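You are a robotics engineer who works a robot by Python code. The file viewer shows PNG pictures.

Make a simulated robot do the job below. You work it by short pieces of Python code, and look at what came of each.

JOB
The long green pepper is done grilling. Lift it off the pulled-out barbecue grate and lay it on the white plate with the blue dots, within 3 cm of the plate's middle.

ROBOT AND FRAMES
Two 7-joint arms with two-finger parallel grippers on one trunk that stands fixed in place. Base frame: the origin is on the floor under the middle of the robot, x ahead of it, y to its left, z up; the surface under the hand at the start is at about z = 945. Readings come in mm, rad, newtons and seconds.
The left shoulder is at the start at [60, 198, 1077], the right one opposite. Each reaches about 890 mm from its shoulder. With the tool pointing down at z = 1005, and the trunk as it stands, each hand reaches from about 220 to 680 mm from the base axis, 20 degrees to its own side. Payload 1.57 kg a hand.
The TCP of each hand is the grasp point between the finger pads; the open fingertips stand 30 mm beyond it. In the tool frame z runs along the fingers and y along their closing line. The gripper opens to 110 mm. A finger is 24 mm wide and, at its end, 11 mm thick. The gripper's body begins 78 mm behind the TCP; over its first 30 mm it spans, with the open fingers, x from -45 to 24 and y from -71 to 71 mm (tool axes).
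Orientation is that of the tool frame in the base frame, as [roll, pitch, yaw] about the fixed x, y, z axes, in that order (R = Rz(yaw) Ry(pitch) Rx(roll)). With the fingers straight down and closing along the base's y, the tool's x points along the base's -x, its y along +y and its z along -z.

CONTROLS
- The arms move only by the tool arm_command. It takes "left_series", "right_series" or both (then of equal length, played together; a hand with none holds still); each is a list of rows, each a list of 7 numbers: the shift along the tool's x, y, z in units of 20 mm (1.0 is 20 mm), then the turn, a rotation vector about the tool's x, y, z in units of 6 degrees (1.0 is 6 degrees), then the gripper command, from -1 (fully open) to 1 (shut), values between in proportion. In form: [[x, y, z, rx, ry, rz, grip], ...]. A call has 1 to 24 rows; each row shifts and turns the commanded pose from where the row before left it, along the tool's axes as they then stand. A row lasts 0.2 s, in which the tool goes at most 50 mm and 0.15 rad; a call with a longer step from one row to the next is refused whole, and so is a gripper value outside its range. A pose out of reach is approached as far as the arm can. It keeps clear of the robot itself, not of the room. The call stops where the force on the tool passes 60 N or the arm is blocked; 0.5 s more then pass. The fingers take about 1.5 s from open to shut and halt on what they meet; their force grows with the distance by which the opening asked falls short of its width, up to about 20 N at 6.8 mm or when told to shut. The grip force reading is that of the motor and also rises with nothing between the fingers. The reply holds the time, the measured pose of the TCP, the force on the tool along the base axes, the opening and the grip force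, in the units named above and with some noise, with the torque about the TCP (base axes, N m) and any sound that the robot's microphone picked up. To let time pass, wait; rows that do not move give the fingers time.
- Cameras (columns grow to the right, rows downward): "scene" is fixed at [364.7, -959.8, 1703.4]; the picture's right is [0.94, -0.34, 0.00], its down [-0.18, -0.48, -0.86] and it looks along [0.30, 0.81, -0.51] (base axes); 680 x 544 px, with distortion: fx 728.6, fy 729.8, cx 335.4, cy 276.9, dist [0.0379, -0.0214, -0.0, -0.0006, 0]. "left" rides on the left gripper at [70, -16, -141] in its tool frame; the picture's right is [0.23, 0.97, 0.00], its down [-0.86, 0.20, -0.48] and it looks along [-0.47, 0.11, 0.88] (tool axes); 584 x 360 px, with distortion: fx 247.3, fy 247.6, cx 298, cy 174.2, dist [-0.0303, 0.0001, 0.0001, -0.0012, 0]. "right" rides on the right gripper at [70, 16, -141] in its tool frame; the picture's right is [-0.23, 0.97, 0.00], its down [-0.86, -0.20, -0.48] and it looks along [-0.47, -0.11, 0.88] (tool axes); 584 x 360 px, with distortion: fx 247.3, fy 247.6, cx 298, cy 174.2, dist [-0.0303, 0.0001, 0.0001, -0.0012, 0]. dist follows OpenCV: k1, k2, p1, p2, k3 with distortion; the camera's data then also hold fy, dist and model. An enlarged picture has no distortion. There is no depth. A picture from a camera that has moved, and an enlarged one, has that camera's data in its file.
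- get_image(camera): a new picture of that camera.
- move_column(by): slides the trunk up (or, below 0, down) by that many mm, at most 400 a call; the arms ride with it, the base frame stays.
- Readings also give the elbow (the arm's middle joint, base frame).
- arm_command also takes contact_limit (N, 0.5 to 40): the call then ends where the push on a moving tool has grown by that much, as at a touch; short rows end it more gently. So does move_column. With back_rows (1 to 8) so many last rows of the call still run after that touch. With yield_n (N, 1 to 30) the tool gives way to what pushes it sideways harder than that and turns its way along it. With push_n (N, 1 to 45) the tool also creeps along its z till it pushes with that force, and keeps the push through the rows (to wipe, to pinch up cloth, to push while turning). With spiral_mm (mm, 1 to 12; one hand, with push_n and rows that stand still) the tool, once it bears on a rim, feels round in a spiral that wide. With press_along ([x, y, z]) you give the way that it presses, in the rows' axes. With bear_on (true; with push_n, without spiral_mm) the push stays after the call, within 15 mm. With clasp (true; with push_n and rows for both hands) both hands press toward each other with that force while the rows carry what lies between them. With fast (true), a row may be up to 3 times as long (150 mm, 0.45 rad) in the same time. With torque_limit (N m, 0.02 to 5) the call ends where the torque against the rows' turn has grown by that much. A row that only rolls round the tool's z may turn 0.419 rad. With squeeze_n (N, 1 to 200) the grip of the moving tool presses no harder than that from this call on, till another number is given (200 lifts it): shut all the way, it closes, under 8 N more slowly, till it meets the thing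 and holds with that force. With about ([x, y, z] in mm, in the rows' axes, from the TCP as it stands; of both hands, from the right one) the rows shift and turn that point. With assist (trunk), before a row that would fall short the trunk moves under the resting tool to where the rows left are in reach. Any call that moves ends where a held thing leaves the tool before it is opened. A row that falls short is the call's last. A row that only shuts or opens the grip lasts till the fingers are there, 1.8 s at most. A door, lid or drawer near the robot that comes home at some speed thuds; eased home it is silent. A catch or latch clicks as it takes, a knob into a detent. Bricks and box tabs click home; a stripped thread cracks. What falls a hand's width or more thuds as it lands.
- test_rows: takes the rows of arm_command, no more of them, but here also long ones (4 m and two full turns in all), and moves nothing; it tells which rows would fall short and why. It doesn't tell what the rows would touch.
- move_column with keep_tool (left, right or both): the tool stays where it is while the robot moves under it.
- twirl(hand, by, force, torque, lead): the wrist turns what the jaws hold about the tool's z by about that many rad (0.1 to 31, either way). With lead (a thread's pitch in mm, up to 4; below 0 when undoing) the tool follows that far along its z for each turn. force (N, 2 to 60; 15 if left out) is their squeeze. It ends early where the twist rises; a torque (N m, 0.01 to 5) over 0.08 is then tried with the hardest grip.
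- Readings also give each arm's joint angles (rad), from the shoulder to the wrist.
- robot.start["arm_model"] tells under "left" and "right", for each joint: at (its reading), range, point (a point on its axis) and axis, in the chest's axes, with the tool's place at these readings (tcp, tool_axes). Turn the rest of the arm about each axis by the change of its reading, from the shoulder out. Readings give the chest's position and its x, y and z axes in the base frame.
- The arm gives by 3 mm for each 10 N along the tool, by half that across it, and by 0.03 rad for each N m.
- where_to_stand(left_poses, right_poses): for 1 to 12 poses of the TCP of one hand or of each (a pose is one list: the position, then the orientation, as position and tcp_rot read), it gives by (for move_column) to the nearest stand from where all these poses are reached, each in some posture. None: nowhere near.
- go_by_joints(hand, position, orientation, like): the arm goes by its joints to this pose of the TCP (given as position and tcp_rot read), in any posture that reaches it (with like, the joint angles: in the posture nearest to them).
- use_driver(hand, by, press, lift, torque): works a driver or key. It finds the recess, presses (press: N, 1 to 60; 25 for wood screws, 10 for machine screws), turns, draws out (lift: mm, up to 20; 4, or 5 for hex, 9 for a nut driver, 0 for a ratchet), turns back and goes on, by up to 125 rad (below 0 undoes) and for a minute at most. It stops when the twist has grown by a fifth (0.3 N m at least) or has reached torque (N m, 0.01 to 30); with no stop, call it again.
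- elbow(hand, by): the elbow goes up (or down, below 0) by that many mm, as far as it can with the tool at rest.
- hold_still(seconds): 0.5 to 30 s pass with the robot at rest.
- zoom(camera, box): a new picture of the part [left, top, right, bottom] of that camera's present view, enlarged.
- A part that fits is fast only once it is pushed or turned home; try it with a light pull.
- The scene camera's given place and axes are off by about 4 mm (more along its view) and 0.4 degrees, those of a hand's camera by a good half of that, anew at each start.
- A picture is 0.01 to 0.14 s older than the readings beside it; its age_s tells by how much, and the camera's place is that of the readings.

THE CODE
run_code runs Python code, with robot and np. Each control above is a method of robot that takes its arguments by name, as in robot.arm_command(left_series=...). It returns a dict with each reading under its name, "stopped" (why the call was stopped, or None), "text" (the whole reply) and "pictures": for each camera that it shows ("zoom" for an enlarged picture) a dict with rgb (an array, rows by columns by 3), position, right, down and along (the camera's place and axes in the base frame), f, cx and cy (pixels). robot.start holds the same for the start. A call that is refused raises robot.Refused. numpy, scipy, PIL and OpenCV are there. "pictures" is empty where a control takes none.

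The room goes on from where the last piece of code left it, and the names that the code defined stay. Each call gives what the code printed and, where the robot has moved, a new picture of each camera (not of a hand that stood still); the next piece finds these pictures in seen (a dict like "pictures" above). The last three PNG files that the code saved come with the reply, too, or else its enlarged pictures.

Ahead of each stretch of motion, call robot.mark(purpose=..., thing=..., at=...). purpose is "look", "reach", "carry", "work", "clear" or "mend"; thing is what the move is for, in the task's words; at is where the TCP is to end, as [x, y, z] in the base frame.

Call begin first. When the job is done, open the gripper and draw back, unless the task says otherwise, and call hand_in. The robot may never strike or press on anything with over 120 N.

Request:
begin()

```text
The code runs in /workdir/runs/start0.
time_s: 0.0
left_position: [431.4, 198.2, 1089.1]
left_tcp_rot: [3.141, 0.002, 3.141]
left_ft_force: [0.8, -0.6, 0.2]
left_wrist_torque: [0.0, -0.02, 0.0]
left_grip_width: 109.9
left_grasp_force: 0.1
left_joint angles: [-0.199, 0.063, 0.028, 1.819, -0.351, 1.358, 0.319]
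left_elbow: [114.1, 292.3, 1366.3]
right_position: [431.1, -197.7, 1087.0]
right_tcp_rot: [3.141, 0.004, -3.141]
right_ft_force: [0.6, -0.1, 0.1]
right_wrist_torque: [0.01, 0.0, 0.01]
right_grip_width: 110.0
right_grasp_force: 0.2
right_joint angles: [-0.134, 0.063, 0.094, 1.822, -0.354, 1.356, 0.323]
right_elbow: [113.0, -294.5, 1367.2]
trunk travel left (down, up): [-525.0, 65.0]
chest position: [-3.2, -0.3, 1077.4]
chest axes: [[1.0, 0.0, 0.0033], [0.0, 1.0, 0.0], [-0.0033, 0.0, 1.0]]
at 0 s; pictures: scene, right, left
```

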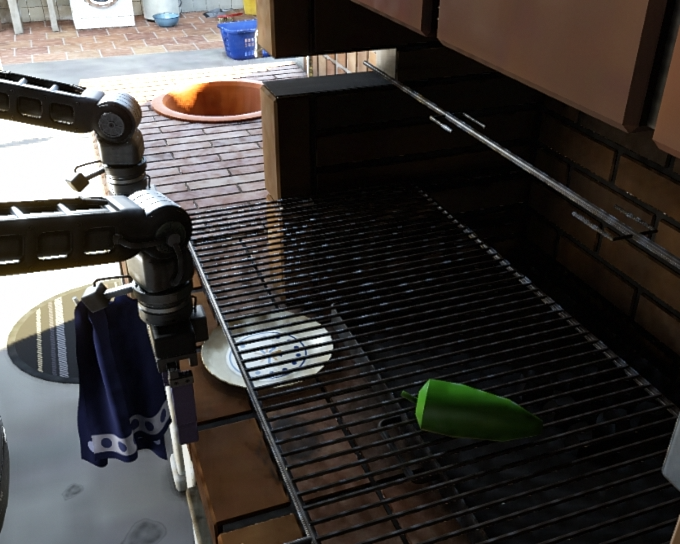

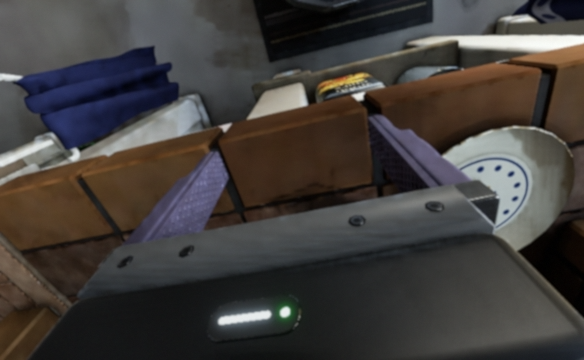

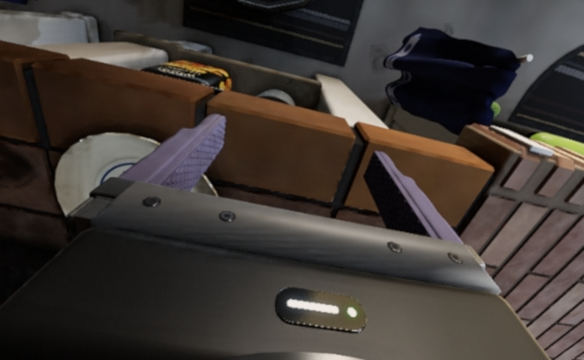

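```python
import numpy as np, cv2
from PIL import Image
print(robot.start.keys())
for k,v in robot.start['pictures'].items():
    print(k,{a:(b if a!='rgb' else b.shape) for a,b in v.items()})
print(robot.start['arm_model'])
z1=robot.zoom(camera='scene',box=[380,340,560,484])
z2=robot.zoom(camera='scene',box=[170,280,370,440])
z3=robot.zoom(camera='scene',box=[100,150,440,422])
for z in (z1,z2,z3):
    print({a:(b if a!='rgb' else b.shape) for a,b in z['pictures']['zoom'].items()})
```

```text
dict_keys(['stopped', 'text', 'time_s', 'left_position', 'left_tcp_rot', 'left_ft_force', 'left_wrist_torque', 'left_grip_width', 'left_grasp_force', 'left_joint angles', 'left_elbow', 'right_position', 'right_tcp_rot', 'right_ft_force', 'right_wrist_torque', 'right_grip_width', 'right_grasp_force', 'right_joint angles', 'right_elbow', 'trunk travel left (down, up)', 'chest position', 'chest axes', 'pictures', 'arm_model'])
scene {'position': array([ 364.7, -959.8, 1703.4]), 'right': array([ 0.9386, -0.345 ,  0.    ]), 'down': array([-0.1751, -0.4764, -0.8616]), 'along': array([ 0.2972,  0.8087, -0.5076]), 'f': 728.6, 'cx': 335.4, 'cy': 276.9, 'fy': 729.8, 'dist': array([ 0.0379, -0.0214, -0.    , -0.0006,  0.    ]), 'model': 'radial', 'age_s': 0.12, 'rgb': (544, 680, 3)}
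right {'position': array([ 359.5, -182.4, 1227.6]), 'right': array([2.264e-01, 9.741e-01, 2.000e-04]), 'down': array([ 0.8545, -0.1987,  0.48  ]), 'along': array([ 0.4676, -0.1085, -0.8772]), 'f': 247.3, 'cx': 298.0, 'cy': 174.2, 'fy': 247.6, 'dist': array([-0.0303,  0.0001,  0.0001, -0.0012,  0.    ]), 'model': 'radial', 'age_s': 0.125, 'rgb': (360, 584, 3)}
left {'position': array([ 361.6,  181.1, 1228.9]), 'right': array([-0.2273,  0.9739, -0.0018]), 'down': array([0.8542, 0.2002, 0.4799]), 'along': array([ 0.4678,  0.1075, -0.8773]), 'f': 247.3, 'cx': 298.0, 'cy': 174.2, 'fy': 247.6, 'dist': array([-0.0303,  0.0001,  0.0001, -0.0012,  0.    ]), 'model': 'radial', 'age_s': 0.116, 'rgb': (360, 584, 3)}
{'left': {'at': [-0.19897, 0.06283, 0.02862, 1.81863, -0.35011, 1.35822, 0.31957], 'range': [[-2.25147, 2.25147], [-1.46608, 2.05949], [-2.56563, 2.56563], [0.03491, 2.56563], [-2.86234, 2.86234], [-1.41372, 1.41372], [-3.00197, 3.00197]], 'point': [[63.1, 143.5, -151.2], [63.6, 198.4, -0.7], [69.6, 229.0, 86.3], [118.6, 291.8, 289.9], [228.8, 268.4, 299.7], [439.9, 198.4, 250.5], [439.5, 198.4, 180.5]], 'axis': [[0.0031, 0.3429, 0.9394], [0.1966, 0.9208, -0.3368], [-0.0647, -0.3306, -0.9416], [0.2246, 0.9145, -0.3365], [-0.9268, 0.3072, 0.2163], [0.3143, 0.9493, -0.0018], [0.0057, 0.0, 1.0]], 'slides': [False, False, False, False, False, False, False], 'tcp': [438.5, 198.4, 7.5], 'tool_axes': [[-1.0, 0.0001, 0.0057], [0.0001, 1.0, 0.0], [-0.0057, 0.0, -1.0]]}, 'right': {'at': [-0.13509, 0.06336, 0.09407, 1.82212, -0.3543, 1.35525, 0.32341], 'range': [[-2.25147, 2.25147], [-1.46608, 2.05949], [-2.56563, 2.56563], [0.03491, 2.56563], [-2.86234, 2.86234], [-1.41372, 1.41372], [-3.00197, 3.00197]], 'point': [[63.1, -143.5, -151.2], [63.6, -198.4, -0.7], [69.7, -229.3, 86.2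], [118.9, -292.9, 289.5], [229.1, -269.2, 299.0], [439.8, -198.4, 249.1], [439.5, -198.4, 179.1]], 'axis': [[-0.0031, 0.3429, -0.9394], [-0.1335, 0.9308, 0.3402], [0.0659, -0.3342, 0.9402], [-0.2259, 0.9128, 0.3403], [0.925, 0.3106, -0.219], [-0.3179, 0.9481, 0.0019], [-0.0057, 0.0001, -1.0]], 'slides': [False, False, False, False, False, False, False], 'tcp': [438.5, -198.4, 6.1], 'tool_axes': [[-1.0, 0.0, 0.0057], [0.0, 1.0, 0.0001], [-0.0057, 0.0001, -1.0]]}}
{'position': array([ 364.7, -959.8, 1703.4]), 'right': array([ 0.9386, -0.345 ,  0.    ]), 'down': array([-0.1751, -0.4764, -0.8616]), 'along': array([ 0.2972,  0.8087, -0.5076]), 'f': 2762.5, 'cx': -169.0, 'cy': -237.2, 'age_s': 0.12, 'rgb': (545, 680, 3)}
{'position': array([ 364.7, -959.8, 1703.4]), 'right': array([ 0.9386, -0.345 ,  0.    ]), 'down': array([-0.1751, -0.4764, -0.8616]), 'along': array([ 0.2972,  0.8087, -0.5076]), 'f': 2481.8, 'cx': 561.9, 'cy': -9.6, 'age_s': 0.12, 'rgb': (545, 680, 3)}
{'position': array([ 364.7, -959.8, 1703.4]), 'right': array([ 0.9386, -0.345 ,  0.    ]), 'down': array([-0.1751, -0.4764, -0.8616]), 'along': array([ 0.2972,  0.8087, -0.5076]), 'f': 1461.5, 'cx': 470.1, 'cy': 254.3, 'age_s': 0.12, 'rgb': (545, 680, 3)}
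at 0 s; pictures: 002_zoom.png, 003_zoom.png, 004_zoom.png
```

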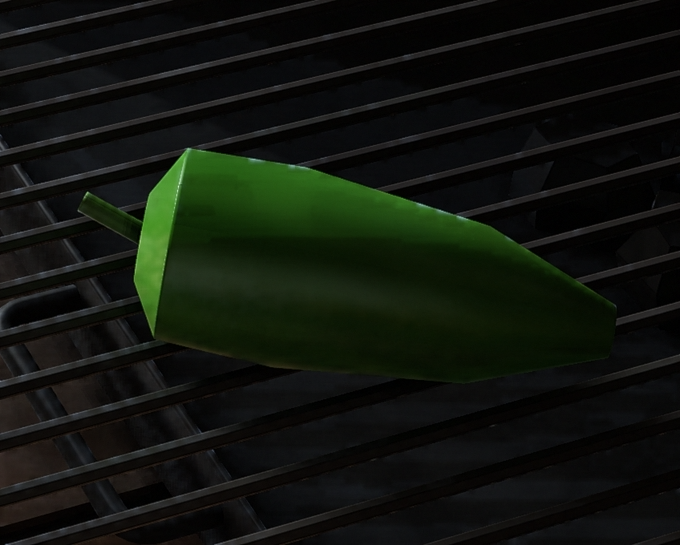

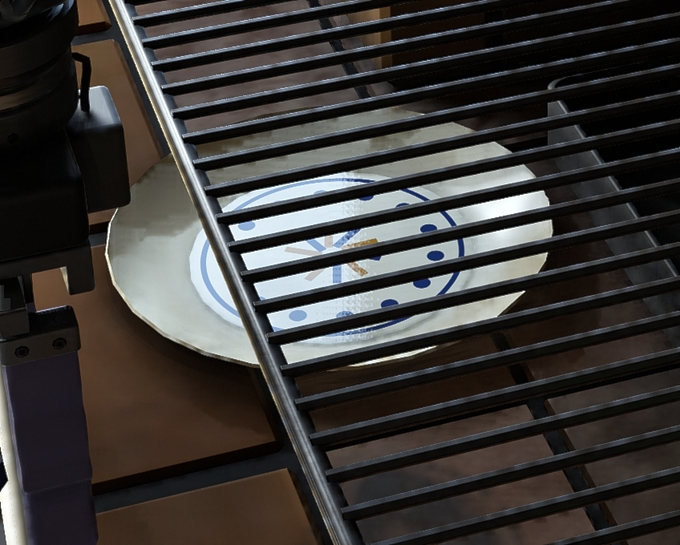

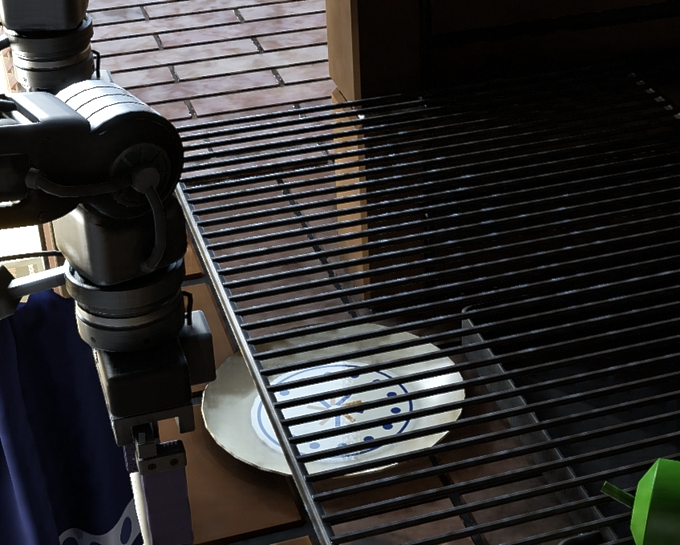

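```python
S0=robot.start['pictures']
def sv(a,n,g=1.0,s=1):
    a=(255*(a/255.)**g).astype(np.uint8)
    if s!=1: a=cv2.resize(a,None,fx=s,fy=s,interpolation=cv2.INTER_CUBIC)
    Image.fromarray(a).save(n)
zr=robot.zoom(camera='right',box=[400,90,584,270])['pictures']['zoom']
zl=robot.zoom(camera='left',box=[30,90,240,260])['pictures']['zoom']
sv(zr['rgb'],'zr.png',0.8); sv(zl['rgb'],'zl.png',0.8); sv(S0['scene']['rgb'],'sc.png',0.5,2)
print({a:(b if a!='rgb' else b.shape) for a,b in zr.items()});print({a:(b if a!='rgb' else b.shape) for a,b in zl.items()})
```

```text
{'position': array([ 359.5, -182.4, 1227.6]), 'right': array([2.264e-01, 9.741e-01, 2.000e-04]), 'down': array([ 0.8545, -0.1987,  0.48  ]), 'along': array([ 0.4676, -0.1085, -0.8772]), 'f': 468.3, 'cx': -34.0, 'cy': 168.0, 'age_s': 0.125, 'rgb': (359, 584, 3)}
{'position': array([ 361.6,  181.1, 1228.9]), 'right': array([-0.2273,  0.9739, -0.0018]), 'down': array([0.8542, 0.2002, 0.4799]), 'along': array([ 0.4678,  0.1075, -0.8773]), 'f': 502.8, 'cx': 634.1, 'cy': 178.0, 'age_s': 0.116, 'rgb': (359, 584, 3)}
at 0 s; pictures: zr.png, zl.png, sc.png
```

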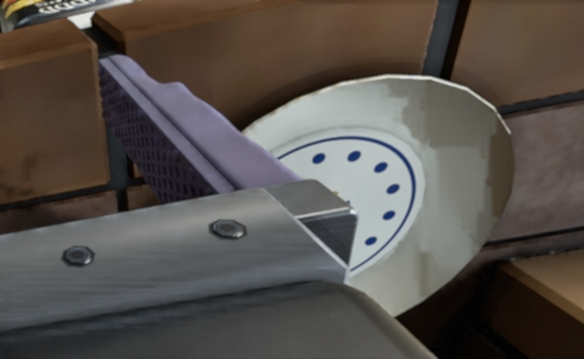

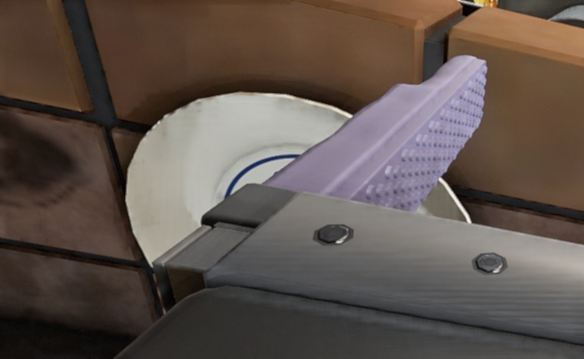

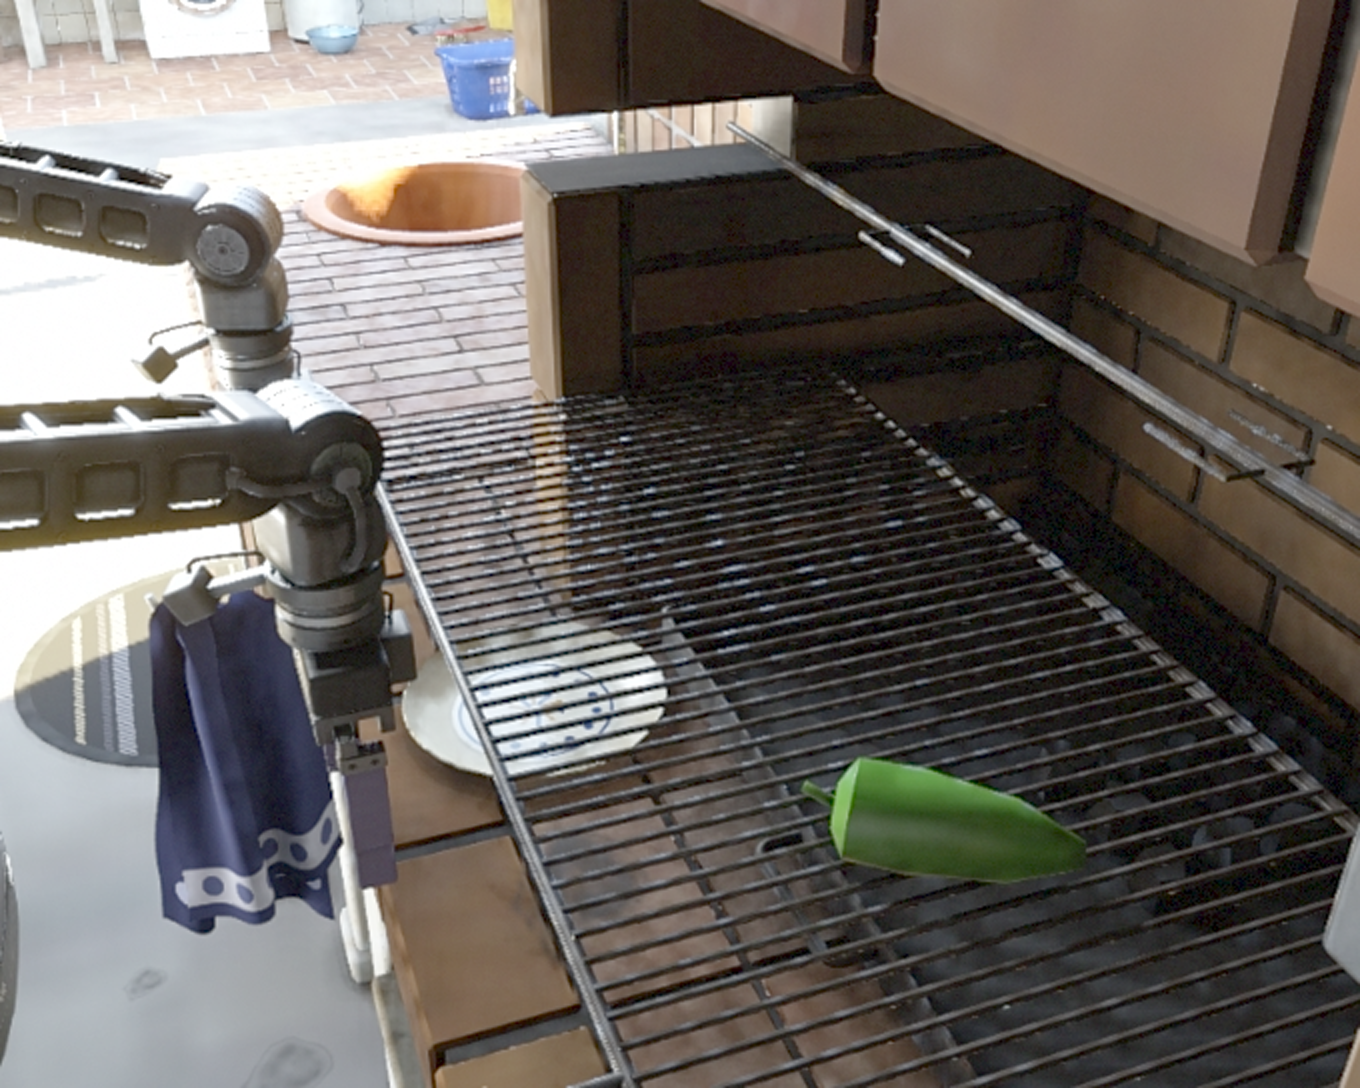

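```python
def ray(c,u,v):
    if 'dist' in c and c['dist'] is not None:
        K=np.array([[c['f'],0,c['cx']],[0,c.get('fy',c['f']),c['cy']],[0,0,1]])
        x,y=cv2.undistortPoints(np.array([[[u,v]]],float),K,np.array(c['dist']))[0,0]
    else:
        x=(u-c['cx'])/c['f']; y=(v-c['cy'])/c['f']
    d=np.array(c['right'])*x+np.array(c['down'])*y+np.array(c['along'])
    return np.array(c['position'],float),d/np.linalg.norm(d)
def onz(c,u,v,z):
    p,d=ray(c,u,v); return p+d*(z-p[2])/d[2]
def proj(c,P):
    P=np.atleast_2d(P)-c['position']
    X=np.stack([P@c['right'],P@c['down'],P@c['along']],1)
    x=X[:,0]/X[:,2]; y=X[:,1]/X[:,2]
    if 'dist' in c and c['dist'] is not None:
        k1,k2,p1,p2,k3=c['dist']; r2=x*x+y*y; r=1+k1*r2+k2*r2*r2+k3*r2**3
        x,y=x*r+2*p1*x*y+p2*(r2+2*x*x), y*r+p1*(r2+2*y*y)+2*p2*x*y
    return np.stack([c['f']*x+c['cx'],c.get('fy',c['f'])*y+c['cy']],1)
def tri(*rays):
    A=np.zeros((3,3));b=np.zeros(3)
    for p,d in rays:
        M=np.eye(3)-np.outer(d,d);A+=M;b+=M@p
    X=np.linalg.solve(A,b)
    return X,[round(float(np.linalg.norm(np.cross(X-p,d))),1) for p,d in rays]
np.set_printoptions(precision=1,suppress=True)
Z1,Z2,Z3=[z['pictures']['zoom'] for z in (z1,z2,z3)]
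sc=S0['scene']
for z in (945,950,960): print('plate',onz(Z2,335,256,z), onz(zr,333,205,z))
print(tri(ray(Z2,335,256),ray(zr,333,205)))
for z in (960,970):
    print('rim',[onz(Z2,u,v,z) for u,v in [(106,255),(552,215),(300,368),(370,108)]])
    print('rimR',[onz(zr,u,v,z) for u,v in [(420,76),(514,150),(395,315),(245,130)]])
    print('rimL',[onz(zl,u,v,z) for u,v in [(240,93),(126,190),(470,222),(150,262)]])
for z in (1000,1050,1100,1150,1200):
    print(z,'front',[onz(sc,u/2,v/2,z) for u,v in [(383,490),(500,780),(628,1080)]],'back',[onz(sc,u/2,v/2,z) for u,v in [(835,372),(1350,825)]])
    print('   pepper',onz(Z1,160,245,z+25),onz(Z1,613,333,z+15))
```

```text
plate [608.3  38.1 945. ] [599.5  32.9 945. ]
plate [606.7  31.6 950. ] [595.2  29.1 950. ]
plate [603.5  18.4 960. ] [586.7  21.4 960. ]
(array([607.6,  40.2, 939.8]), [3.3, 3.3])
rim [array([496.3,  58.7, 960. ]), array([717.1,  13.9, 960. ]), array([564.3, -60.5, 960. ]), array([657.9, 142. , 960. ])]
rimR [array([502.5,  58.6, 960. ]), array([568.6, 128.1, 960. ]), array([707. ,  83.4, 960. ]), array([515.2, -39.9, 960. ])]
rimL [array([502.5, -12.7, 960. ]), array([585. , -90.2, 960. ]), array([560.3, 119. , 960. ]), array([642. , -88.3, 960. ])]
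rim [array([494.5,  45. , 970. ]), array([712.4,   0.8, 970. ]), array([561.6, -72.6, 970. ]), array([654. , 127.1, 970. ])]
rimR [array([497.2,  49.6, 970. ]), array([560.8, 116.5, 970. ]), array([694. ,  73.5, 970. ]), array([509.4, -45.2, 970. ])]
rimL [array([497.3,  -5.5, 970. ]), array([576.7, -80.2, 970. ]), array([552.9, 121.3, 970. ]), array([631.6, -78.2, 970. ])]
1000 front [array([ 544. ,  383.4, 1000. ]), array([ 540.6, -108.9, 1000. ]), array([ 543. , -401.9, 1000. ])] back [array([1110.8,  496.8, 1000. ]), array([1102.7, -367.5, 1000. ])]
   pepper [ 754.9 -254.1 1025. ] [ 893.7 -344.4 1015. ]
1050 front [array([ 531.3,  287.9, 1050. ]), array([ 528.1, -169.4, 1050. ]), array([ 530.3, -441.6, 1050. ])] back [array([1057.7,  393.3, 1050. ]), array([1050.2, -409.6, 1050. ])]
   pepper [ 726.1 -306.1 1075. ] [ 855.3 -389.1 1065. ]
1100 front [array([ 518.5,  192.4, 1100. ]), array([ 515.6, -229.8, 1100. ]), array([ 517.6, -481.2, 1100. ])] back [array([1004.7,  289.8, 1100. ]), array([ 997.8, -451.7, 1100. ])]
   pepper [ 697.3 -358.1 1125. ] [ 816.9 -433.8 1115. ]
1150 front [array([ 505.8,   96.9, 1150. ]), array([ 503.1, -290.3, 1150. ]), array([ 504.9, -520.9, 1150. ])] back [array([ 951.7,  186.2, 1150. ]), array([ 945.3, -493.8, 1150. ])]
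   pepper [ 668.6 -410.2 1175. ] [ 778.5 -478.5 1165. ]
1200 front [array([ 493. ,    1.5, 1200. ]), array([ 490.6, -350.8, 1200. ]), array([ 492.3, -560.6, 1200. ])] back [array([ 898.6,   82.7, 1200. ]), array([ 892.8, -535.9, 1200. ])]
   pepper [ 639.8 -462.2 1225. ] [ 740.  -523.2 1215. ]
at 0 s; pictures: none, as the robot has not moved
```

```python
za=robot.zoom(camera='scene',box=[220,130,460,322])['pictures']['zoom']
zb=robot.zoom(camera='scene',box=[230,0,480,200])['pictures']['zoom']
zc=robot.zoom(camera='scene',box=[460,368,680,544])['pictures']['zoom']
sv(za['rgb'],'za.png',0.45); sv(zb['rgb'],'zb.png',0.5); sv(zc['rgb'],'zc.png',0.5)
print(onz(zr,497,263,945), onz(sc,285,302,945))
```

```text
[684.9 164.  945. ] [684.1 192.4 945. ]
at 0 s; pictures: za.png, zb.png, zc.png
```

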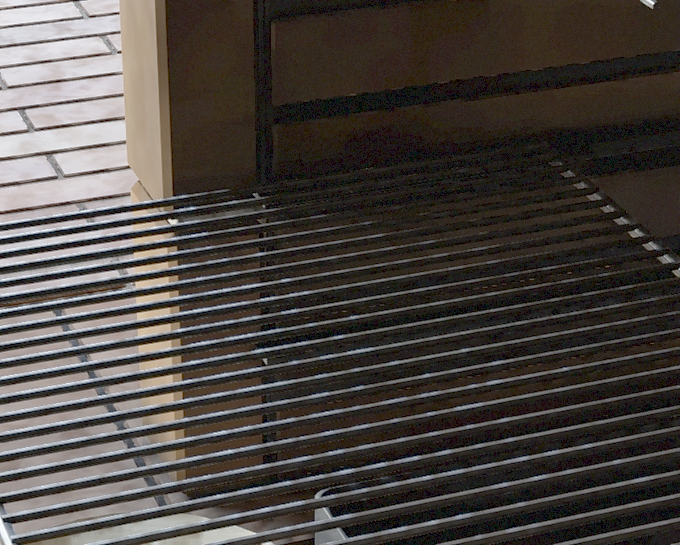

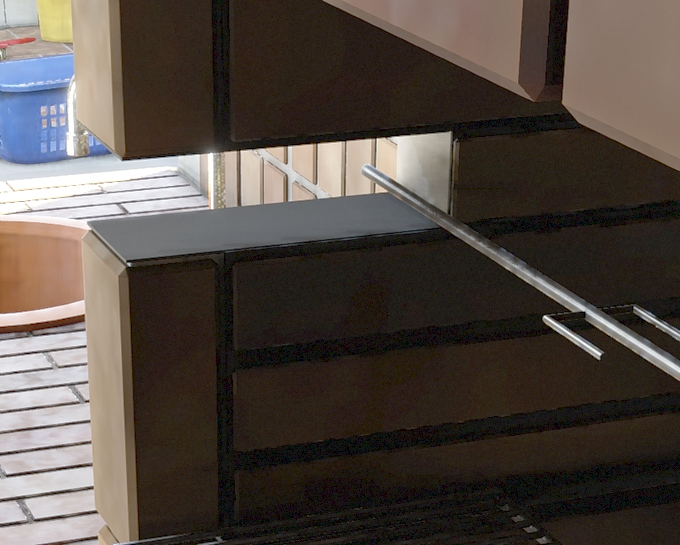

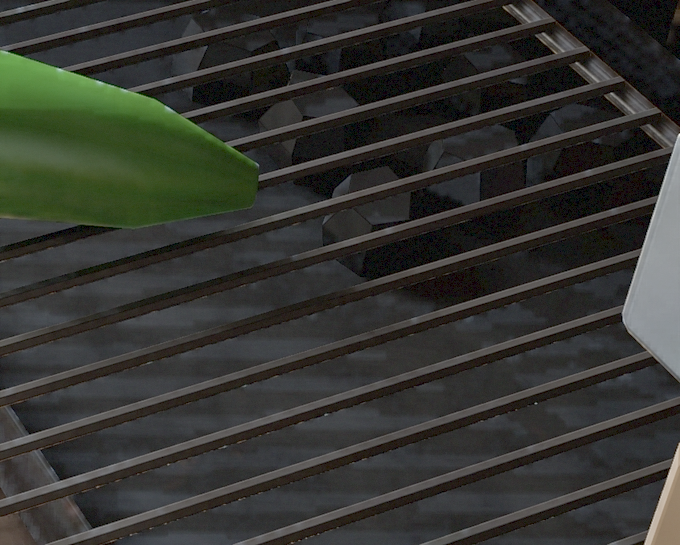

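```python
def onax(c,u,v,ax,val):
    p,d=ray(c,u,v); return p+d*(val-p[ax])/d[ax]
print('pillar base',onz(za,186,495,945), onz(zr,497,263,945), onz(zr,512,262,945), onz(zr,584,325,945))
for y in (165,180,195):
    print(y,'wall top corner',onax(zb,128,265,1,y),'upper',onax(zb,125,160,1,y),'slot end',onax(zb,452,228,1,y),'spit',onax(zb,440,218,1,y),'grate',onax(za,175,198,1,y-12),onax(za,545,146,1,y-12))
for x in (600,650,684,720):
    print(x,'hood',[onax(sc,u,v,0,x) for u,v in [(352,2),(428,37),(630,132),(678,158)]])
for z in (1300,1320,1340): print('spit',[onz(sc,u,v,z) for u,v in [(366,63),(500,148),(678,262)]])
for x in (684,):
    print('right wall',[onax(sc,u,v,0,x) for u,v in [(662,472),(678,415),(678,495),(668,540)]])
for z in (1140,1150,1160):
    print(z,onz(Z1,160,245,z+27),onz(Z1,613,333,z+15),onz(Z1,85,203,z+27))
```

```text
pillar base [682.7 182.6 945. ] [684.9 164.  945. ] [686.4 175.  945. ] [775.  255.8 945. ]
165 wall top corner [ 677.7  165.  1353.4] upper [ 678.5  165.  1415. ] slot end [ 888.4  165.  1355. ] spit [ 879.9  165.  1362.1] grate [ 675.2  153.  1179.2] [ 923.7  153.  1176.9]
180 wall top corner [ 681.8  180.  1348.7] upper [ 682.6  180.  1411.1] slot end [ 895.4  180.  1350.4] spit [ 886.8  180.  1357.6] grate [ 679.4  168.  1172.2] [ 931.2  168.  1169.8]
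195 wall top corner [ 686.   195.  1344.1] upper [ 686.8  195.  1407.3] slot end [ 902.4  195.  1345.7] spit [ 893.6  195.  1353. ] grate [ 683.5  183.  1165.1] [ 938.7  183.  1162.7]
600 hood [array([ 600. , -360. , 1590.3]), array([ 600. , -502. , 1591.3]), array([ 600. , -706.2, 1591.4]), array([ 600. , -736.5, 1589.9])]
650 hood [array([ 650. , -232.5, 1566.3]), array([ 650. , -404.7, 1567.5]), array([ 650. , -652.4, 1567.6]), array([ 650. , -689.1, 1565.8])]
684 hood [array([ 684. , -145.8, 1550. ]), array([ 684. , -338.6, 1551.3]), array([ 684. , -615.7, 1551.4]), array([ 684. , -656.8, 1549.4])]
720 hood [array([ 720. ,  -54. , 1532.7]), array([ 720. , -268.6, 1534.1]), array([ 720. , -576.9, 1534.2]), array([ 720. , -622.7, 1532.1])]
spit [array([ 976.,  512., 1300.]), array([ 976.4,  -36. , 1300. ]), array([ 973.2, -418.9, 1300. ])]
spit [array([ 945.7,  439. , 1320. ]), array([ 946.1,  -81.8, 1320. ]), array([ 943. , -445.7, 1320. ])]
spit [array([ 915.4,  366. , 1340. ]), array([ 915.7, -127.6, 1340. ]), array([ 912.8, -472.5, 1340. ])]
right wall [array([ 684. , -707.1, 1351.7]), array([ 684. , -706.1, 1399.1]), array([ 684. , -722.9, 1346.8]), array([ 684. , -726.1, 1308.5])]
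1140 [ 673.2 -401.8 1167. ] [ 786.1 -469.6 1155. ] [ 660.5 -376.7 1167. ]
1150 [ 667.4 -412.2 1177. ] [ 778.5 -478.5 1165. ] [ 655.  -387.6 1177. ]
1160 [ 661.7 -422.6 1187. ] [ 770.8 -487.5 1175. ] [ 649.4 -398.4 1187. ]
at 0 s; pictures: none, as the robot has not moved
```

```python
zd=robot.zoom(camera='scene',box=[210,424,360,544])['pictures']['zoom']
ze=robot.zoom(camera='scene',box=[110,170,260,290])['pictures']['zoom']
zf=robot.zoom(camera='scene',box=[50,230,270,460])['pictures']['zoom']
sv(zd['rgb'],'zd.png',0.6); sv(ze['rgb'],'ze.png',0.6); sv(zf['rgb'],'zf.png',0.55)
```

```text
at 0 s; pictures: zd.png, ze.png, zf.png
```

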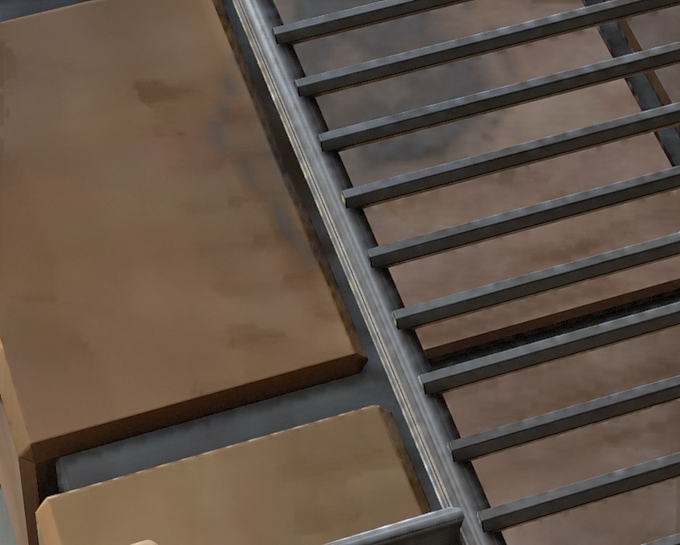

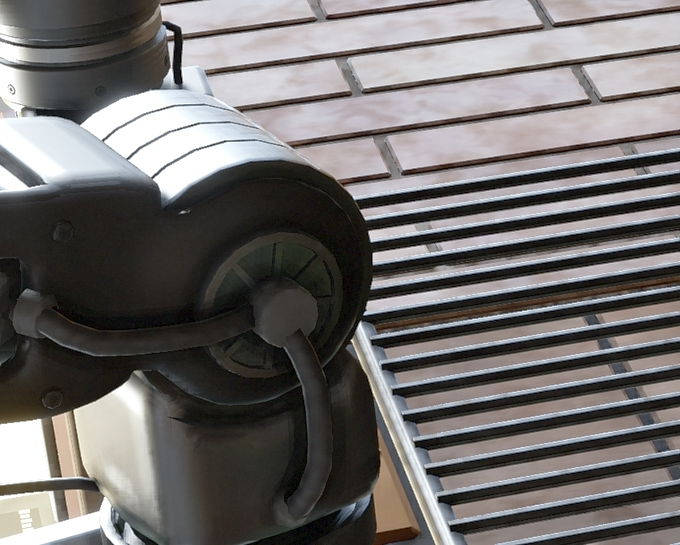

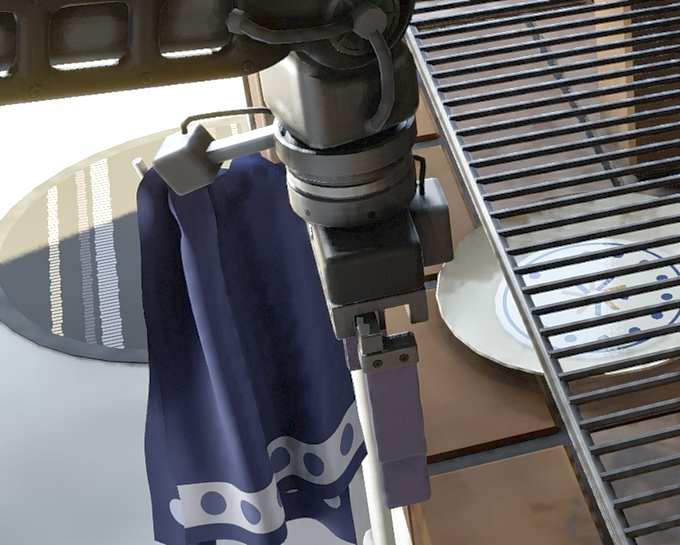

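```python
from scipy.spatial.transform import Rotation as Rot
from scipy.interpolate import PchipInterpolator, CubicSpline
def Rtp(th,ps,roll=0):
    th,ps=np.radians([th,ps])
    z=np.array([np.sin(th)*np.cos(ps),np.sin(th)*np.sin(ps),-np.cos(th)]); y=np.array([-np.sin(ps),np.cos(ps),0.])
    return np.stack([np.cross(y,z),y,z],1)@Rot.from_euler('z',roll,degrees=True).as_matrix()
def pose(r,h='right'):
    return np.array(r[h+'_position'],float),Rot.from_euler('xyz',r[h+'_tcp_rot']).as_matrix()
def tp(R):
    z=R[:,2]; y=R[:,1]
    ps=np.degrees(np.arctan2(-y[0],y[1])); 
    return np.degrees(np.arctan2(z[0]*np.cos(np.radians(ps))+z[1]*np.sin(np.radians(ps)),-z[2])),ps
def path(W,n,ease=0.6):
    W=np.array(W,float)  # x,y,z,theta,psi
    d=np.maximum(np.linalg.norm(np.diff(W[:,:3],axis=0),axis=1),np.linalg.norm(np.diff(W[:,3:5],axis=0),axis=1)*4.5)
    s=np.r_[0,np.cumsum(d)]/d.sum()
    f=PchipInterpolator(s,W) if len(W)>2 else (lambda t: W[0]+np.outer(t,W[1]-W[0]))
    t=np.arange(1,n+1)/n
    t=(1-ease)*t+ease*(0.5-0.5*np.cos(np.pi*t))
    return f(t)
def rows_from(p,R,Q,grip):
    rows=[]; g=np.broadcast_to(grip,(len(Q),))
    for q,gi in zip(Q,g):
        Rn=Rtp(q[3],q[4]); dp=R.T@(q[:3]-p); rv=Rot.from_matrix(R.T@Rn).as_rotvec()
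        rows.append([*(dp/20),*(np.degrees(rv)/6),float(gi)]); p=q[:3].copy(); R=Rn
    a=np.array(rows); print('max step mm %.1f rad %.3f'%(np.linalg.norm(a[:,:3],axis=1).max()*20,np.radians(np.linalg.norm(a[:,3:6],axis=1).max()*6)))
    return [[float(x) for x in r] for r in rows]
def box(x,y,z,k=5): return np.array(np.meshgrid(np.linspace(*x,k),np.linspace(*y,k),np.linspace(*z,k))).reshape(3,-1).T
HAND=np.vstack([box((-12,12),(-68,68),(-78,30),7),box((-45,24),(-71,71),(-108,-78)),box((-60,35),(-60,60),(-160,-108)),box((-45,45),(-45,45),(-285,-160),7),box((48,92),(-6,38),(-168,-135))])
def clear(q,pts=HAND,gz=(1155,1185),gx=490):
    P=pts@Rtp(q[3],q[4]).T+q[:3]
    dx=np.maximum(gx-P[:,0],0); dz=np.maximum(np.maximum(gz[0]-P[:,2],P[:,2]-gz[1]),0)
    return np.hypot(dx,dz).min(), P[:,2].min(), P[:,2].max()
p0,R0=pose(robot.start)
W=[[*p0,0,0],[405,-215,1175,14,-4],[425,-265,1258,34,-15],[500,-340,1285,50,-26],[590,-395,1272,57,-30]]
Q=path(W,18)
for q in Q: print(q,np.array(clear(q)))
rows=rows_from(p0,R0,Q,np.linspace(-1,-0.65,18))
print(robot.test_rows(right_series=rows)['text'])
def P6(q): return [*map(float,q[:3]),*map(float,Rot.from_matrix(Rtp(q[3],q[4])).as_euler('xyz'))]
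print(robot.where_to_stand(right_poses=[P6(q) for q in ([700,-458,1200,57,-30],[400,-250,1250,57,0],[400,-120,1040,57,20],[605,22,980,57,20])])['text'])
print(proj(zf,[359.5,-182.4,1227.6]),proj(zf,[431,-198,1087]),proj(ze,[431,-198,1330]))
```

```text
[ 425.8 -198.4 1098.     1.4   -0.2] [  21.  1067.7 1384.1]
[ 419.4 -200.1 1112.5    3.5   -0.6] [  30.7 1081.8 1399.7]
[ 413.  -203.2 1130.     6.1   -1.3] [  47.7 1098.9 1418.2]
[ 407.6 -207.9 1150.1    9.4   -2.4] [  67.4 1118.5 1438.6]
[ 405.  -214.1 1171.9   13.4   -3.8] [  62.6 1140.  1459.6]
[ 406.4 -222.9 1196.4   18.3   -5.9] [  56.  1164.2 1481.2]
[ 411.3 -236.4 1223.3   24.1   -9. ] [  47.9 1191.1 1501.8]
[ 418.9 -253.1 1247.1   30.2  -12.7] [  52.6 1215.1 1516. ]
[ 428.5 -270.8 1261.7   35.6  -16. ] [  57.4 1230.3 1519.5]
[ 445.8 -291.7 1272.4   40.8  -19.5] [  58.  1241.9 1517.7]
[ 468.6 -313.7 1280.5   45.4  -22.8] [  65.9 1250.9 1512.8]
[ 491.9 -333.6 1284.7   49.   -25.3] [  70.9 1255.9 1505.7]
[ 512.7 -349.5 1284.8   51.5  -26.9] [  71.7 1256.7 1497.6]
[ 532.4 -363.  1283.7   53.4  -28.1] [  71.2 1256.2 1489.5]
[ 550.6 -374.2 1281.4   55.   -29. ] [  69.4 1254.4 1481.9]
[ 566.6 -383.2 1278.4   56.   -29.6] [  66.7 1251.7 1475.1]
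[ 579.9 -390.1 1275.1   56.6  -29.9] [  63.6 1248.6 1469.4]
[ 590. -395. 1272.   57.  -30.] [  60.6 1245.6 1465. ]
max step mm 32.7 rad 0.124
every row is in reach
by: None
[[209.9 192.2]] [[388.4 397.5]] [[216.1 273.2]]
at 0 s; pictures: scene
```

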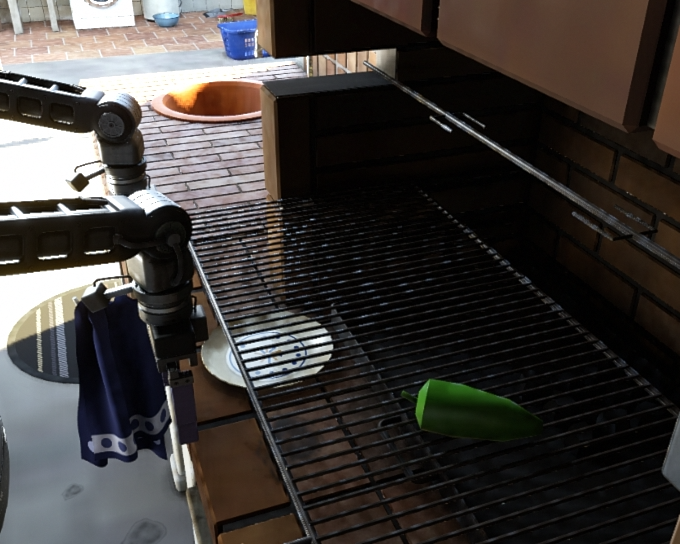

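```python
for q in ([700,-458,1200,57,-30],[400,-250,1250,57,0],[400,-120,1040,57,20],[605,22,980,57,20],[605,22,980,57,35],[605,22,980,62,30],[420,-150,1250,57,50],[420,-120,1150,57,55],[430,-110,1040,57,50],[410,-330,1250,57,20],[410,-300,1150,57,30],[420,-250,1040,57,40]):
    print(q,robot.where_to_stand(right_poses=[P6(q)])['text'])
print(proj(sc,[431,-198,1087]))
```

```text
[700, -458, 1200, 57, -30] by: 0.0
[400, -250, 1250, 57, 0] by: 0.0
[400, -120, 1040, 57, 20] by: -200.0
[605, 22, 980, 57, 20] by: 0.0
[605, 22, 980, 57, 35] by: 0.0
[605, 22, 980, 62, 30] by: 0.0
[420, -150, 1250, 57, 50] by: 0.0
[420, -120, 1150, 57, 55] by: 0.0
[430, -110, 1040, 57, 50] by: 0.0
[410, -330, 1250, 57, 20] by: 0.0
[410, -300, 1150, 57, 30] by: 0.0
[420, -250, 1040, 57, 40] by: 0.0
[[180.9 397.7]]
at 0 s; pictures: scene
```

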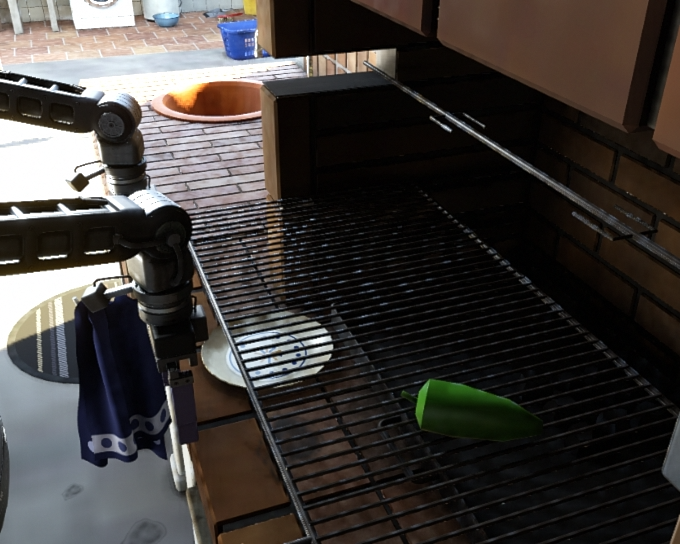

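```python
full=np.array([[405,-215,1175,14,-4],[425,-265,1258,34,-15],[500,-340,1285,50,-26],[590,-395,1272,57,-30],[700,-458,1200,57,-30],[680,-440,1250,57,-28],[560,-330,1265,57,0],[450,-220,1260,57,35],[415,-170,1215,57,50],[410,-150,1150,57,52],[425,-120,1080,57,50],[480,-70,1035,57,42],[560,-5,1015,57,32],[605,22,982,57,28],[520,-25,1030,57,28]],float)
r=rows_from(p0,R0,full,0)
print(robot.test_rows(right_series=r)['text'])
for q in full: print(q,np.array(clear(q)))
M=robot.start['arm_model']['right']
def fk(j,chest=None):
    chest=chest if chest is not None else robot.start
    T=np.eye(4); pts=[]
    for i in range(7):
        a=np.array(M['axis'][i]); a/=np.linalg.norm(a); p=np.array(M['point'][i])
        pts.append(T[:3,:3]@p+T[:3,3])
        A=np.eye(4); A[:3,:3]=Rot.from_rotvec(a*(j[i]-M['at'][i])).as_matrix(); A[:3,3]=p-A[:3,:3]@p
        T=T@A
    C=np.array(chest['chest axes']).T; c=np.array(chest['chest position'])
    return C@(T[:3,:3]@np.array(M['tcp'])+T[:3,3])+c, C@T[:3,:3]@np.array(M['tool_axes']).T, np.array(pts)@C.T+c
from scipy.optimize import least_squares
rng=np.array(M['range'])
def ik(q,j0):
    Rn=Rtp(q[3],q[4])
    def f(j):
        p,R,_=fk(j); return np.r_[p-q[:3],200*Rot.from_matrix(Rn.T@R).as_rotvec(),2*(j-j0)]
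    s=least_squares(f,np.clip(j0,rng[:,0]+1e-3,rng[:,1]-1e-3),bounds=(rng[:,0],rng[:,1])); return s.x,np.linalg.norm(s.fun[:6])
j=np.array(robot.start['right_joint angles'])
for q in full:
    j,e=ik(q,j); P=fk(j)[2]; print(q,np.round(j,2).tolist(),round(e,1),P[3],P[5])
```

```text
max step mm 163.5 rad 0.611
every row is in reach
[ 405. -215. 1175.   14.   -4.] [  61.7 1143.  1462.4]
[ 425. -265. 1258.   34.  -15.] [  57.4 1226.4 1519.4]
[ 500. -340. 1285.   50.  -26.] [  71.5 1256.5 1502.7]
[ 590. -395. 1272.   57.  -30.] [  60.6 1245.6 1465. ]
[ 700. -458. 1200.   57.  -30.] [   0.  1173.6 1393. ]
[ 680. -440. 1250.   57.  -28.] [  38.6 1223.6 1443. ]
[ 560. -330. 1265.   57.    0.] [  53.6 1238.6 1458. ]
[ 450. -220. 1260.   57.   35.] [  48.6 1233.6 1453. ]
[ 415. -170. 1215.   57.   50.] [  11.5 1188.6 1408. ]
[ 410. -150. 1150.   57.   52.] [  13.2 1123.6 1343. ]
[ 425. -120. 1080.   57.   50.] [  36.9 1053.6 1273. ]
[ 480.  -70. 1035.   57.   42.] [  16.8 1008.6 1228. ]
[ 560.   -5. 1015.   57.   32.] [   2.5  988.6 1208. ]
[605.  22. 982.  57.  28.] [  15.7  955.6 1175. ]
[ 520.  -25. 1030.   57.   28.] [   9.1 1003.6 1223. ]
[ 405. -215. 1175.   14.   -4.] [-0.17, -0.23, 0.15, 1.87, -0.39, 1.37, 0.39] 0.0 [  25.7 -304.7 1366.3] [ 346.3 -210.9 1410.8]
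[ 425. -265. 1258.   34.  -15.] [-0.12, -0.37, 0.2, 1.83, -0.57, 1.26, 0.54] 0.0 [ -18.9 -303.8 1357.7] [ 293.7 -229.8 1459.4]
[ 500. -340. 1285.   50.  -26.] [-0.01, -0.29, 0.18, 1.79, -0.84, 0.99, 0.74] 0.0 [   6.6 -298.  1365.8] [ 332.6 -258.4 1441.2]
[ 590. -395. 1272.   57.  -30.] [0.06, -0.06, 0.12, 1.65, -1.04, 0.8, 0.88] 0.0 [  78.5 -301.9 1368.9] [ 413.5 -293.1 1404.3]
[ 700. -458. 1200.   57.  -30.] [0.18, 0.32, 0.07, 1.32, -1.03, 0.62, 0.81] 0.0 [ 189.  -315.1 1334. ] [ 523.4 -356.1 1332.3]
[ 680. -440. 1250.   57.  -28.] [0.17, 0.24, 0.12, 1.31, -0.94, 0.71, 0.69] 0.0 [ 166.7 -311.4 1345.6] [ 500.  -344.3 1382.3]
[ 560. -330. 1265.   57.    0.] [-0.16, -0.25, -0.16, 1.81, -0.39, 0.58, -0.0] 0.1 [  21.4 -315.4 1361.6] [ 356.2 -329.8 1397.3]
[ 450. -220. 1260.   57.   35.] [-0.61, -0.55, -0.42, 1.99, -0.08, 0.84, -0.58] 0.0 [ -40.8 -378.3 1308.7] [ 283.  -336.8 1392.3]
[ 415. -170. 1215.   57.   50.] [-0.77, -0.63, -0.55, 2.14, -0.01, 0.86, -0.78] 0.0 [ -38.  -405.  1286.6] [ 283.9 -326.  1347.3]
[ 410. -150. 1150.   57.   52.] [-0.81, -0.65, -0.65, 2.32, -0.01, 0.71, -0.88] 0.0 [ -36.2 -414.  1278.2] [ 284.4 -310.5 1282.4]
[ 425. -120. 1080.   57.   50.] [-0.93, -0.56, -0.84, 2.47, 0.01, 0.42, -0.96] 0.0 [  -3.1 -414.9 1290. ] [ 293.9 -276.  1212.4]
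[ 480.  -70. 1035.   57.   42.] [-1.49, -0.31, -1.31, 2.46, 0.09, 0.02, -0.89] 0.1 [  88.4 -382.1 1325.5] [ 328.4 -206.3 1167.4]
[ 560.   -5. 1015.   57.   32.] [-0.72, 0.3, -0.44, 2.24, -0.41, -0.24, 0.08] 0.2 [ 162.  -231.8 1368.1] [ 386.9 -112.8 1147.3]
[605.  22. 982.  57.  28.] [-0.77, 0.54, -0.48, 2.08, -0.26, -0.31, 0.09] 0.0 [ 205.6 -173.2 1349.8] [ 425.   -73.7 1114.3]
[ 520.  -25. 1030.   57.   28.] [-1.07, 0.15, -0.74, 2.4, 0.01, -0.23, -0.28] 0.1 [ 116.7 -253.1 1377. ] [ 340.1 -120.7 1162.2]
at 0 s; pictures: scene
```

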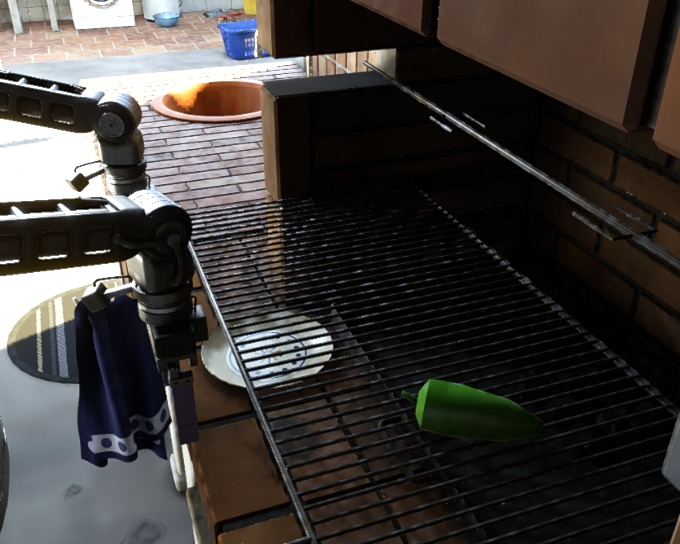

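```python
W=[[*p0,0,0],[405,-215,1175,14,-4],[425,-265,1258,35,-15],[505,-343,1283,52,-26],[595,-398,1268,60,-30]]
Q=path(W,18)
print(min(clear(q)[0] for q in Q[1:]))
rows=rows_from(p0,R0,Q,np.linspace(-1,-0.65,18))
robot.mark(purpose='reach',thing='long green pepper',at=[595,-398,1268])
r1=robot.arm_command(right_series=rows)
print(r1['text'])
```

```text
31.123431405072484
max step mm 33.5 rad 0.126
time_s: 5.3
left_position: [432.0, 198.9, 1088.6]
left_tcp_rot: [3.141, 0.002, 3.141]
left_ft_force: [-0.2, -0.4, 0.1]
left_wrist_torque: [0.02, 0.03, 0.03]
left_grip_width: 109.9
left_grasp_force: 0.1
left_joint angles: [-0.199, 0.061, 0.03, 1.82, -0.351, 1.356, 0.321]
left_elbow: [114.1, 292.3, 1366.3]
right_position: [596.3, -396.7, 1266.7]
right_tcp_rot: [-3.141, 1.047, 2.622]
right_ft_force: [0.3, -0.4, -0.4]
right_wrist_torque: [-0.02, 0.0, 0.02]
right_grip_width: 91.0
right_grasp_force: 0.1
right_joint angles: [0.106, -0.045, 0.15, 1.684, -1.14, 0.733, 0.97]
right_elbow: [82.3, -303.2, 1371.5]
right joints allow a turn about the tool's z of: [1.92, -3.84]
trunk travel left (down, up): [-525.0, 65.0]
chest position: [-3.2, -0.5, 1077.4]
chest axes: [[1.0, 0.0, 0.0033], [0.0, 1.0, 0.0002], [-0.0033, -0.0002, 1.0]]
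at 5 s; pictures: scene, right
```

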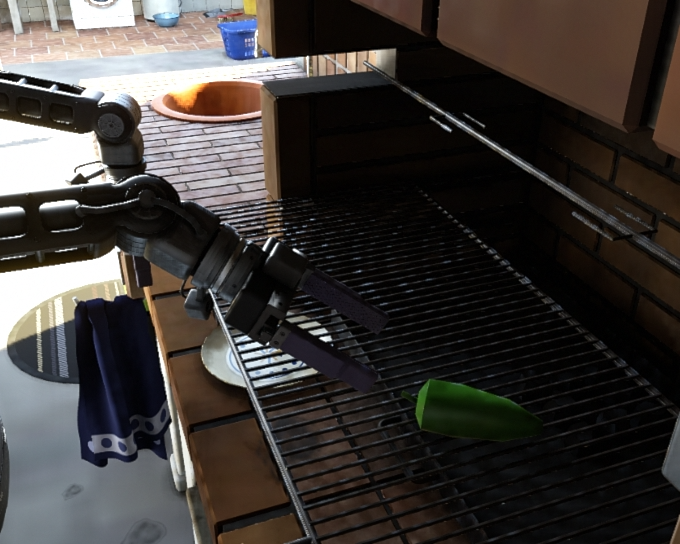

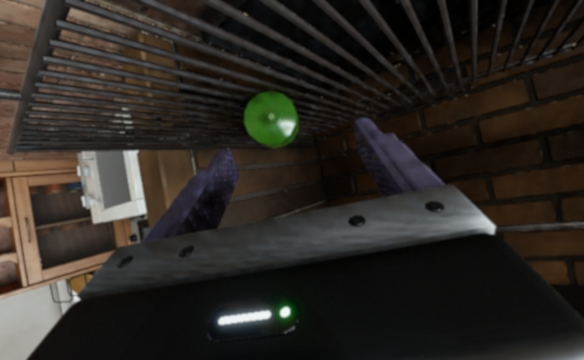

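```python
H1=seen['right']
h1=robot.zoom(camera='right',box=[215,75,335,165])['pictures']['zoom']
h2=robot.zoom(camera='right',box=[0,0,280,175])['pictures']['zoom']
s1=robot.zoom(camera='scene',box=[90,170,290,330])['pictures']['zoom']
sv(h1['rgb'],'h1.png',0.7,2); sv(h2['rgb'],'h2.png',0.7,2); sv(s1['rgb'],'s1.png',0.55)
print({a:(b if a!='rgb' else b.shape) for a,b in h1.items()})
```

```text
{'position': array([ 467.6, -304.9, 1275.7]), 'right': array([0.6, 0.8, 0.2]), 'down': array([-0.1, -0.2,  1. ]), 'along': array([ 0.8, -0.6, -0. ]), 'f': 980.7, 'cx': 383.6, 'cy': 395.9, 'age_s': 0.117, 'rgb': (359, 584, 3)}
at 5 s; pictures: h1.png, h2.png, s1.png
```

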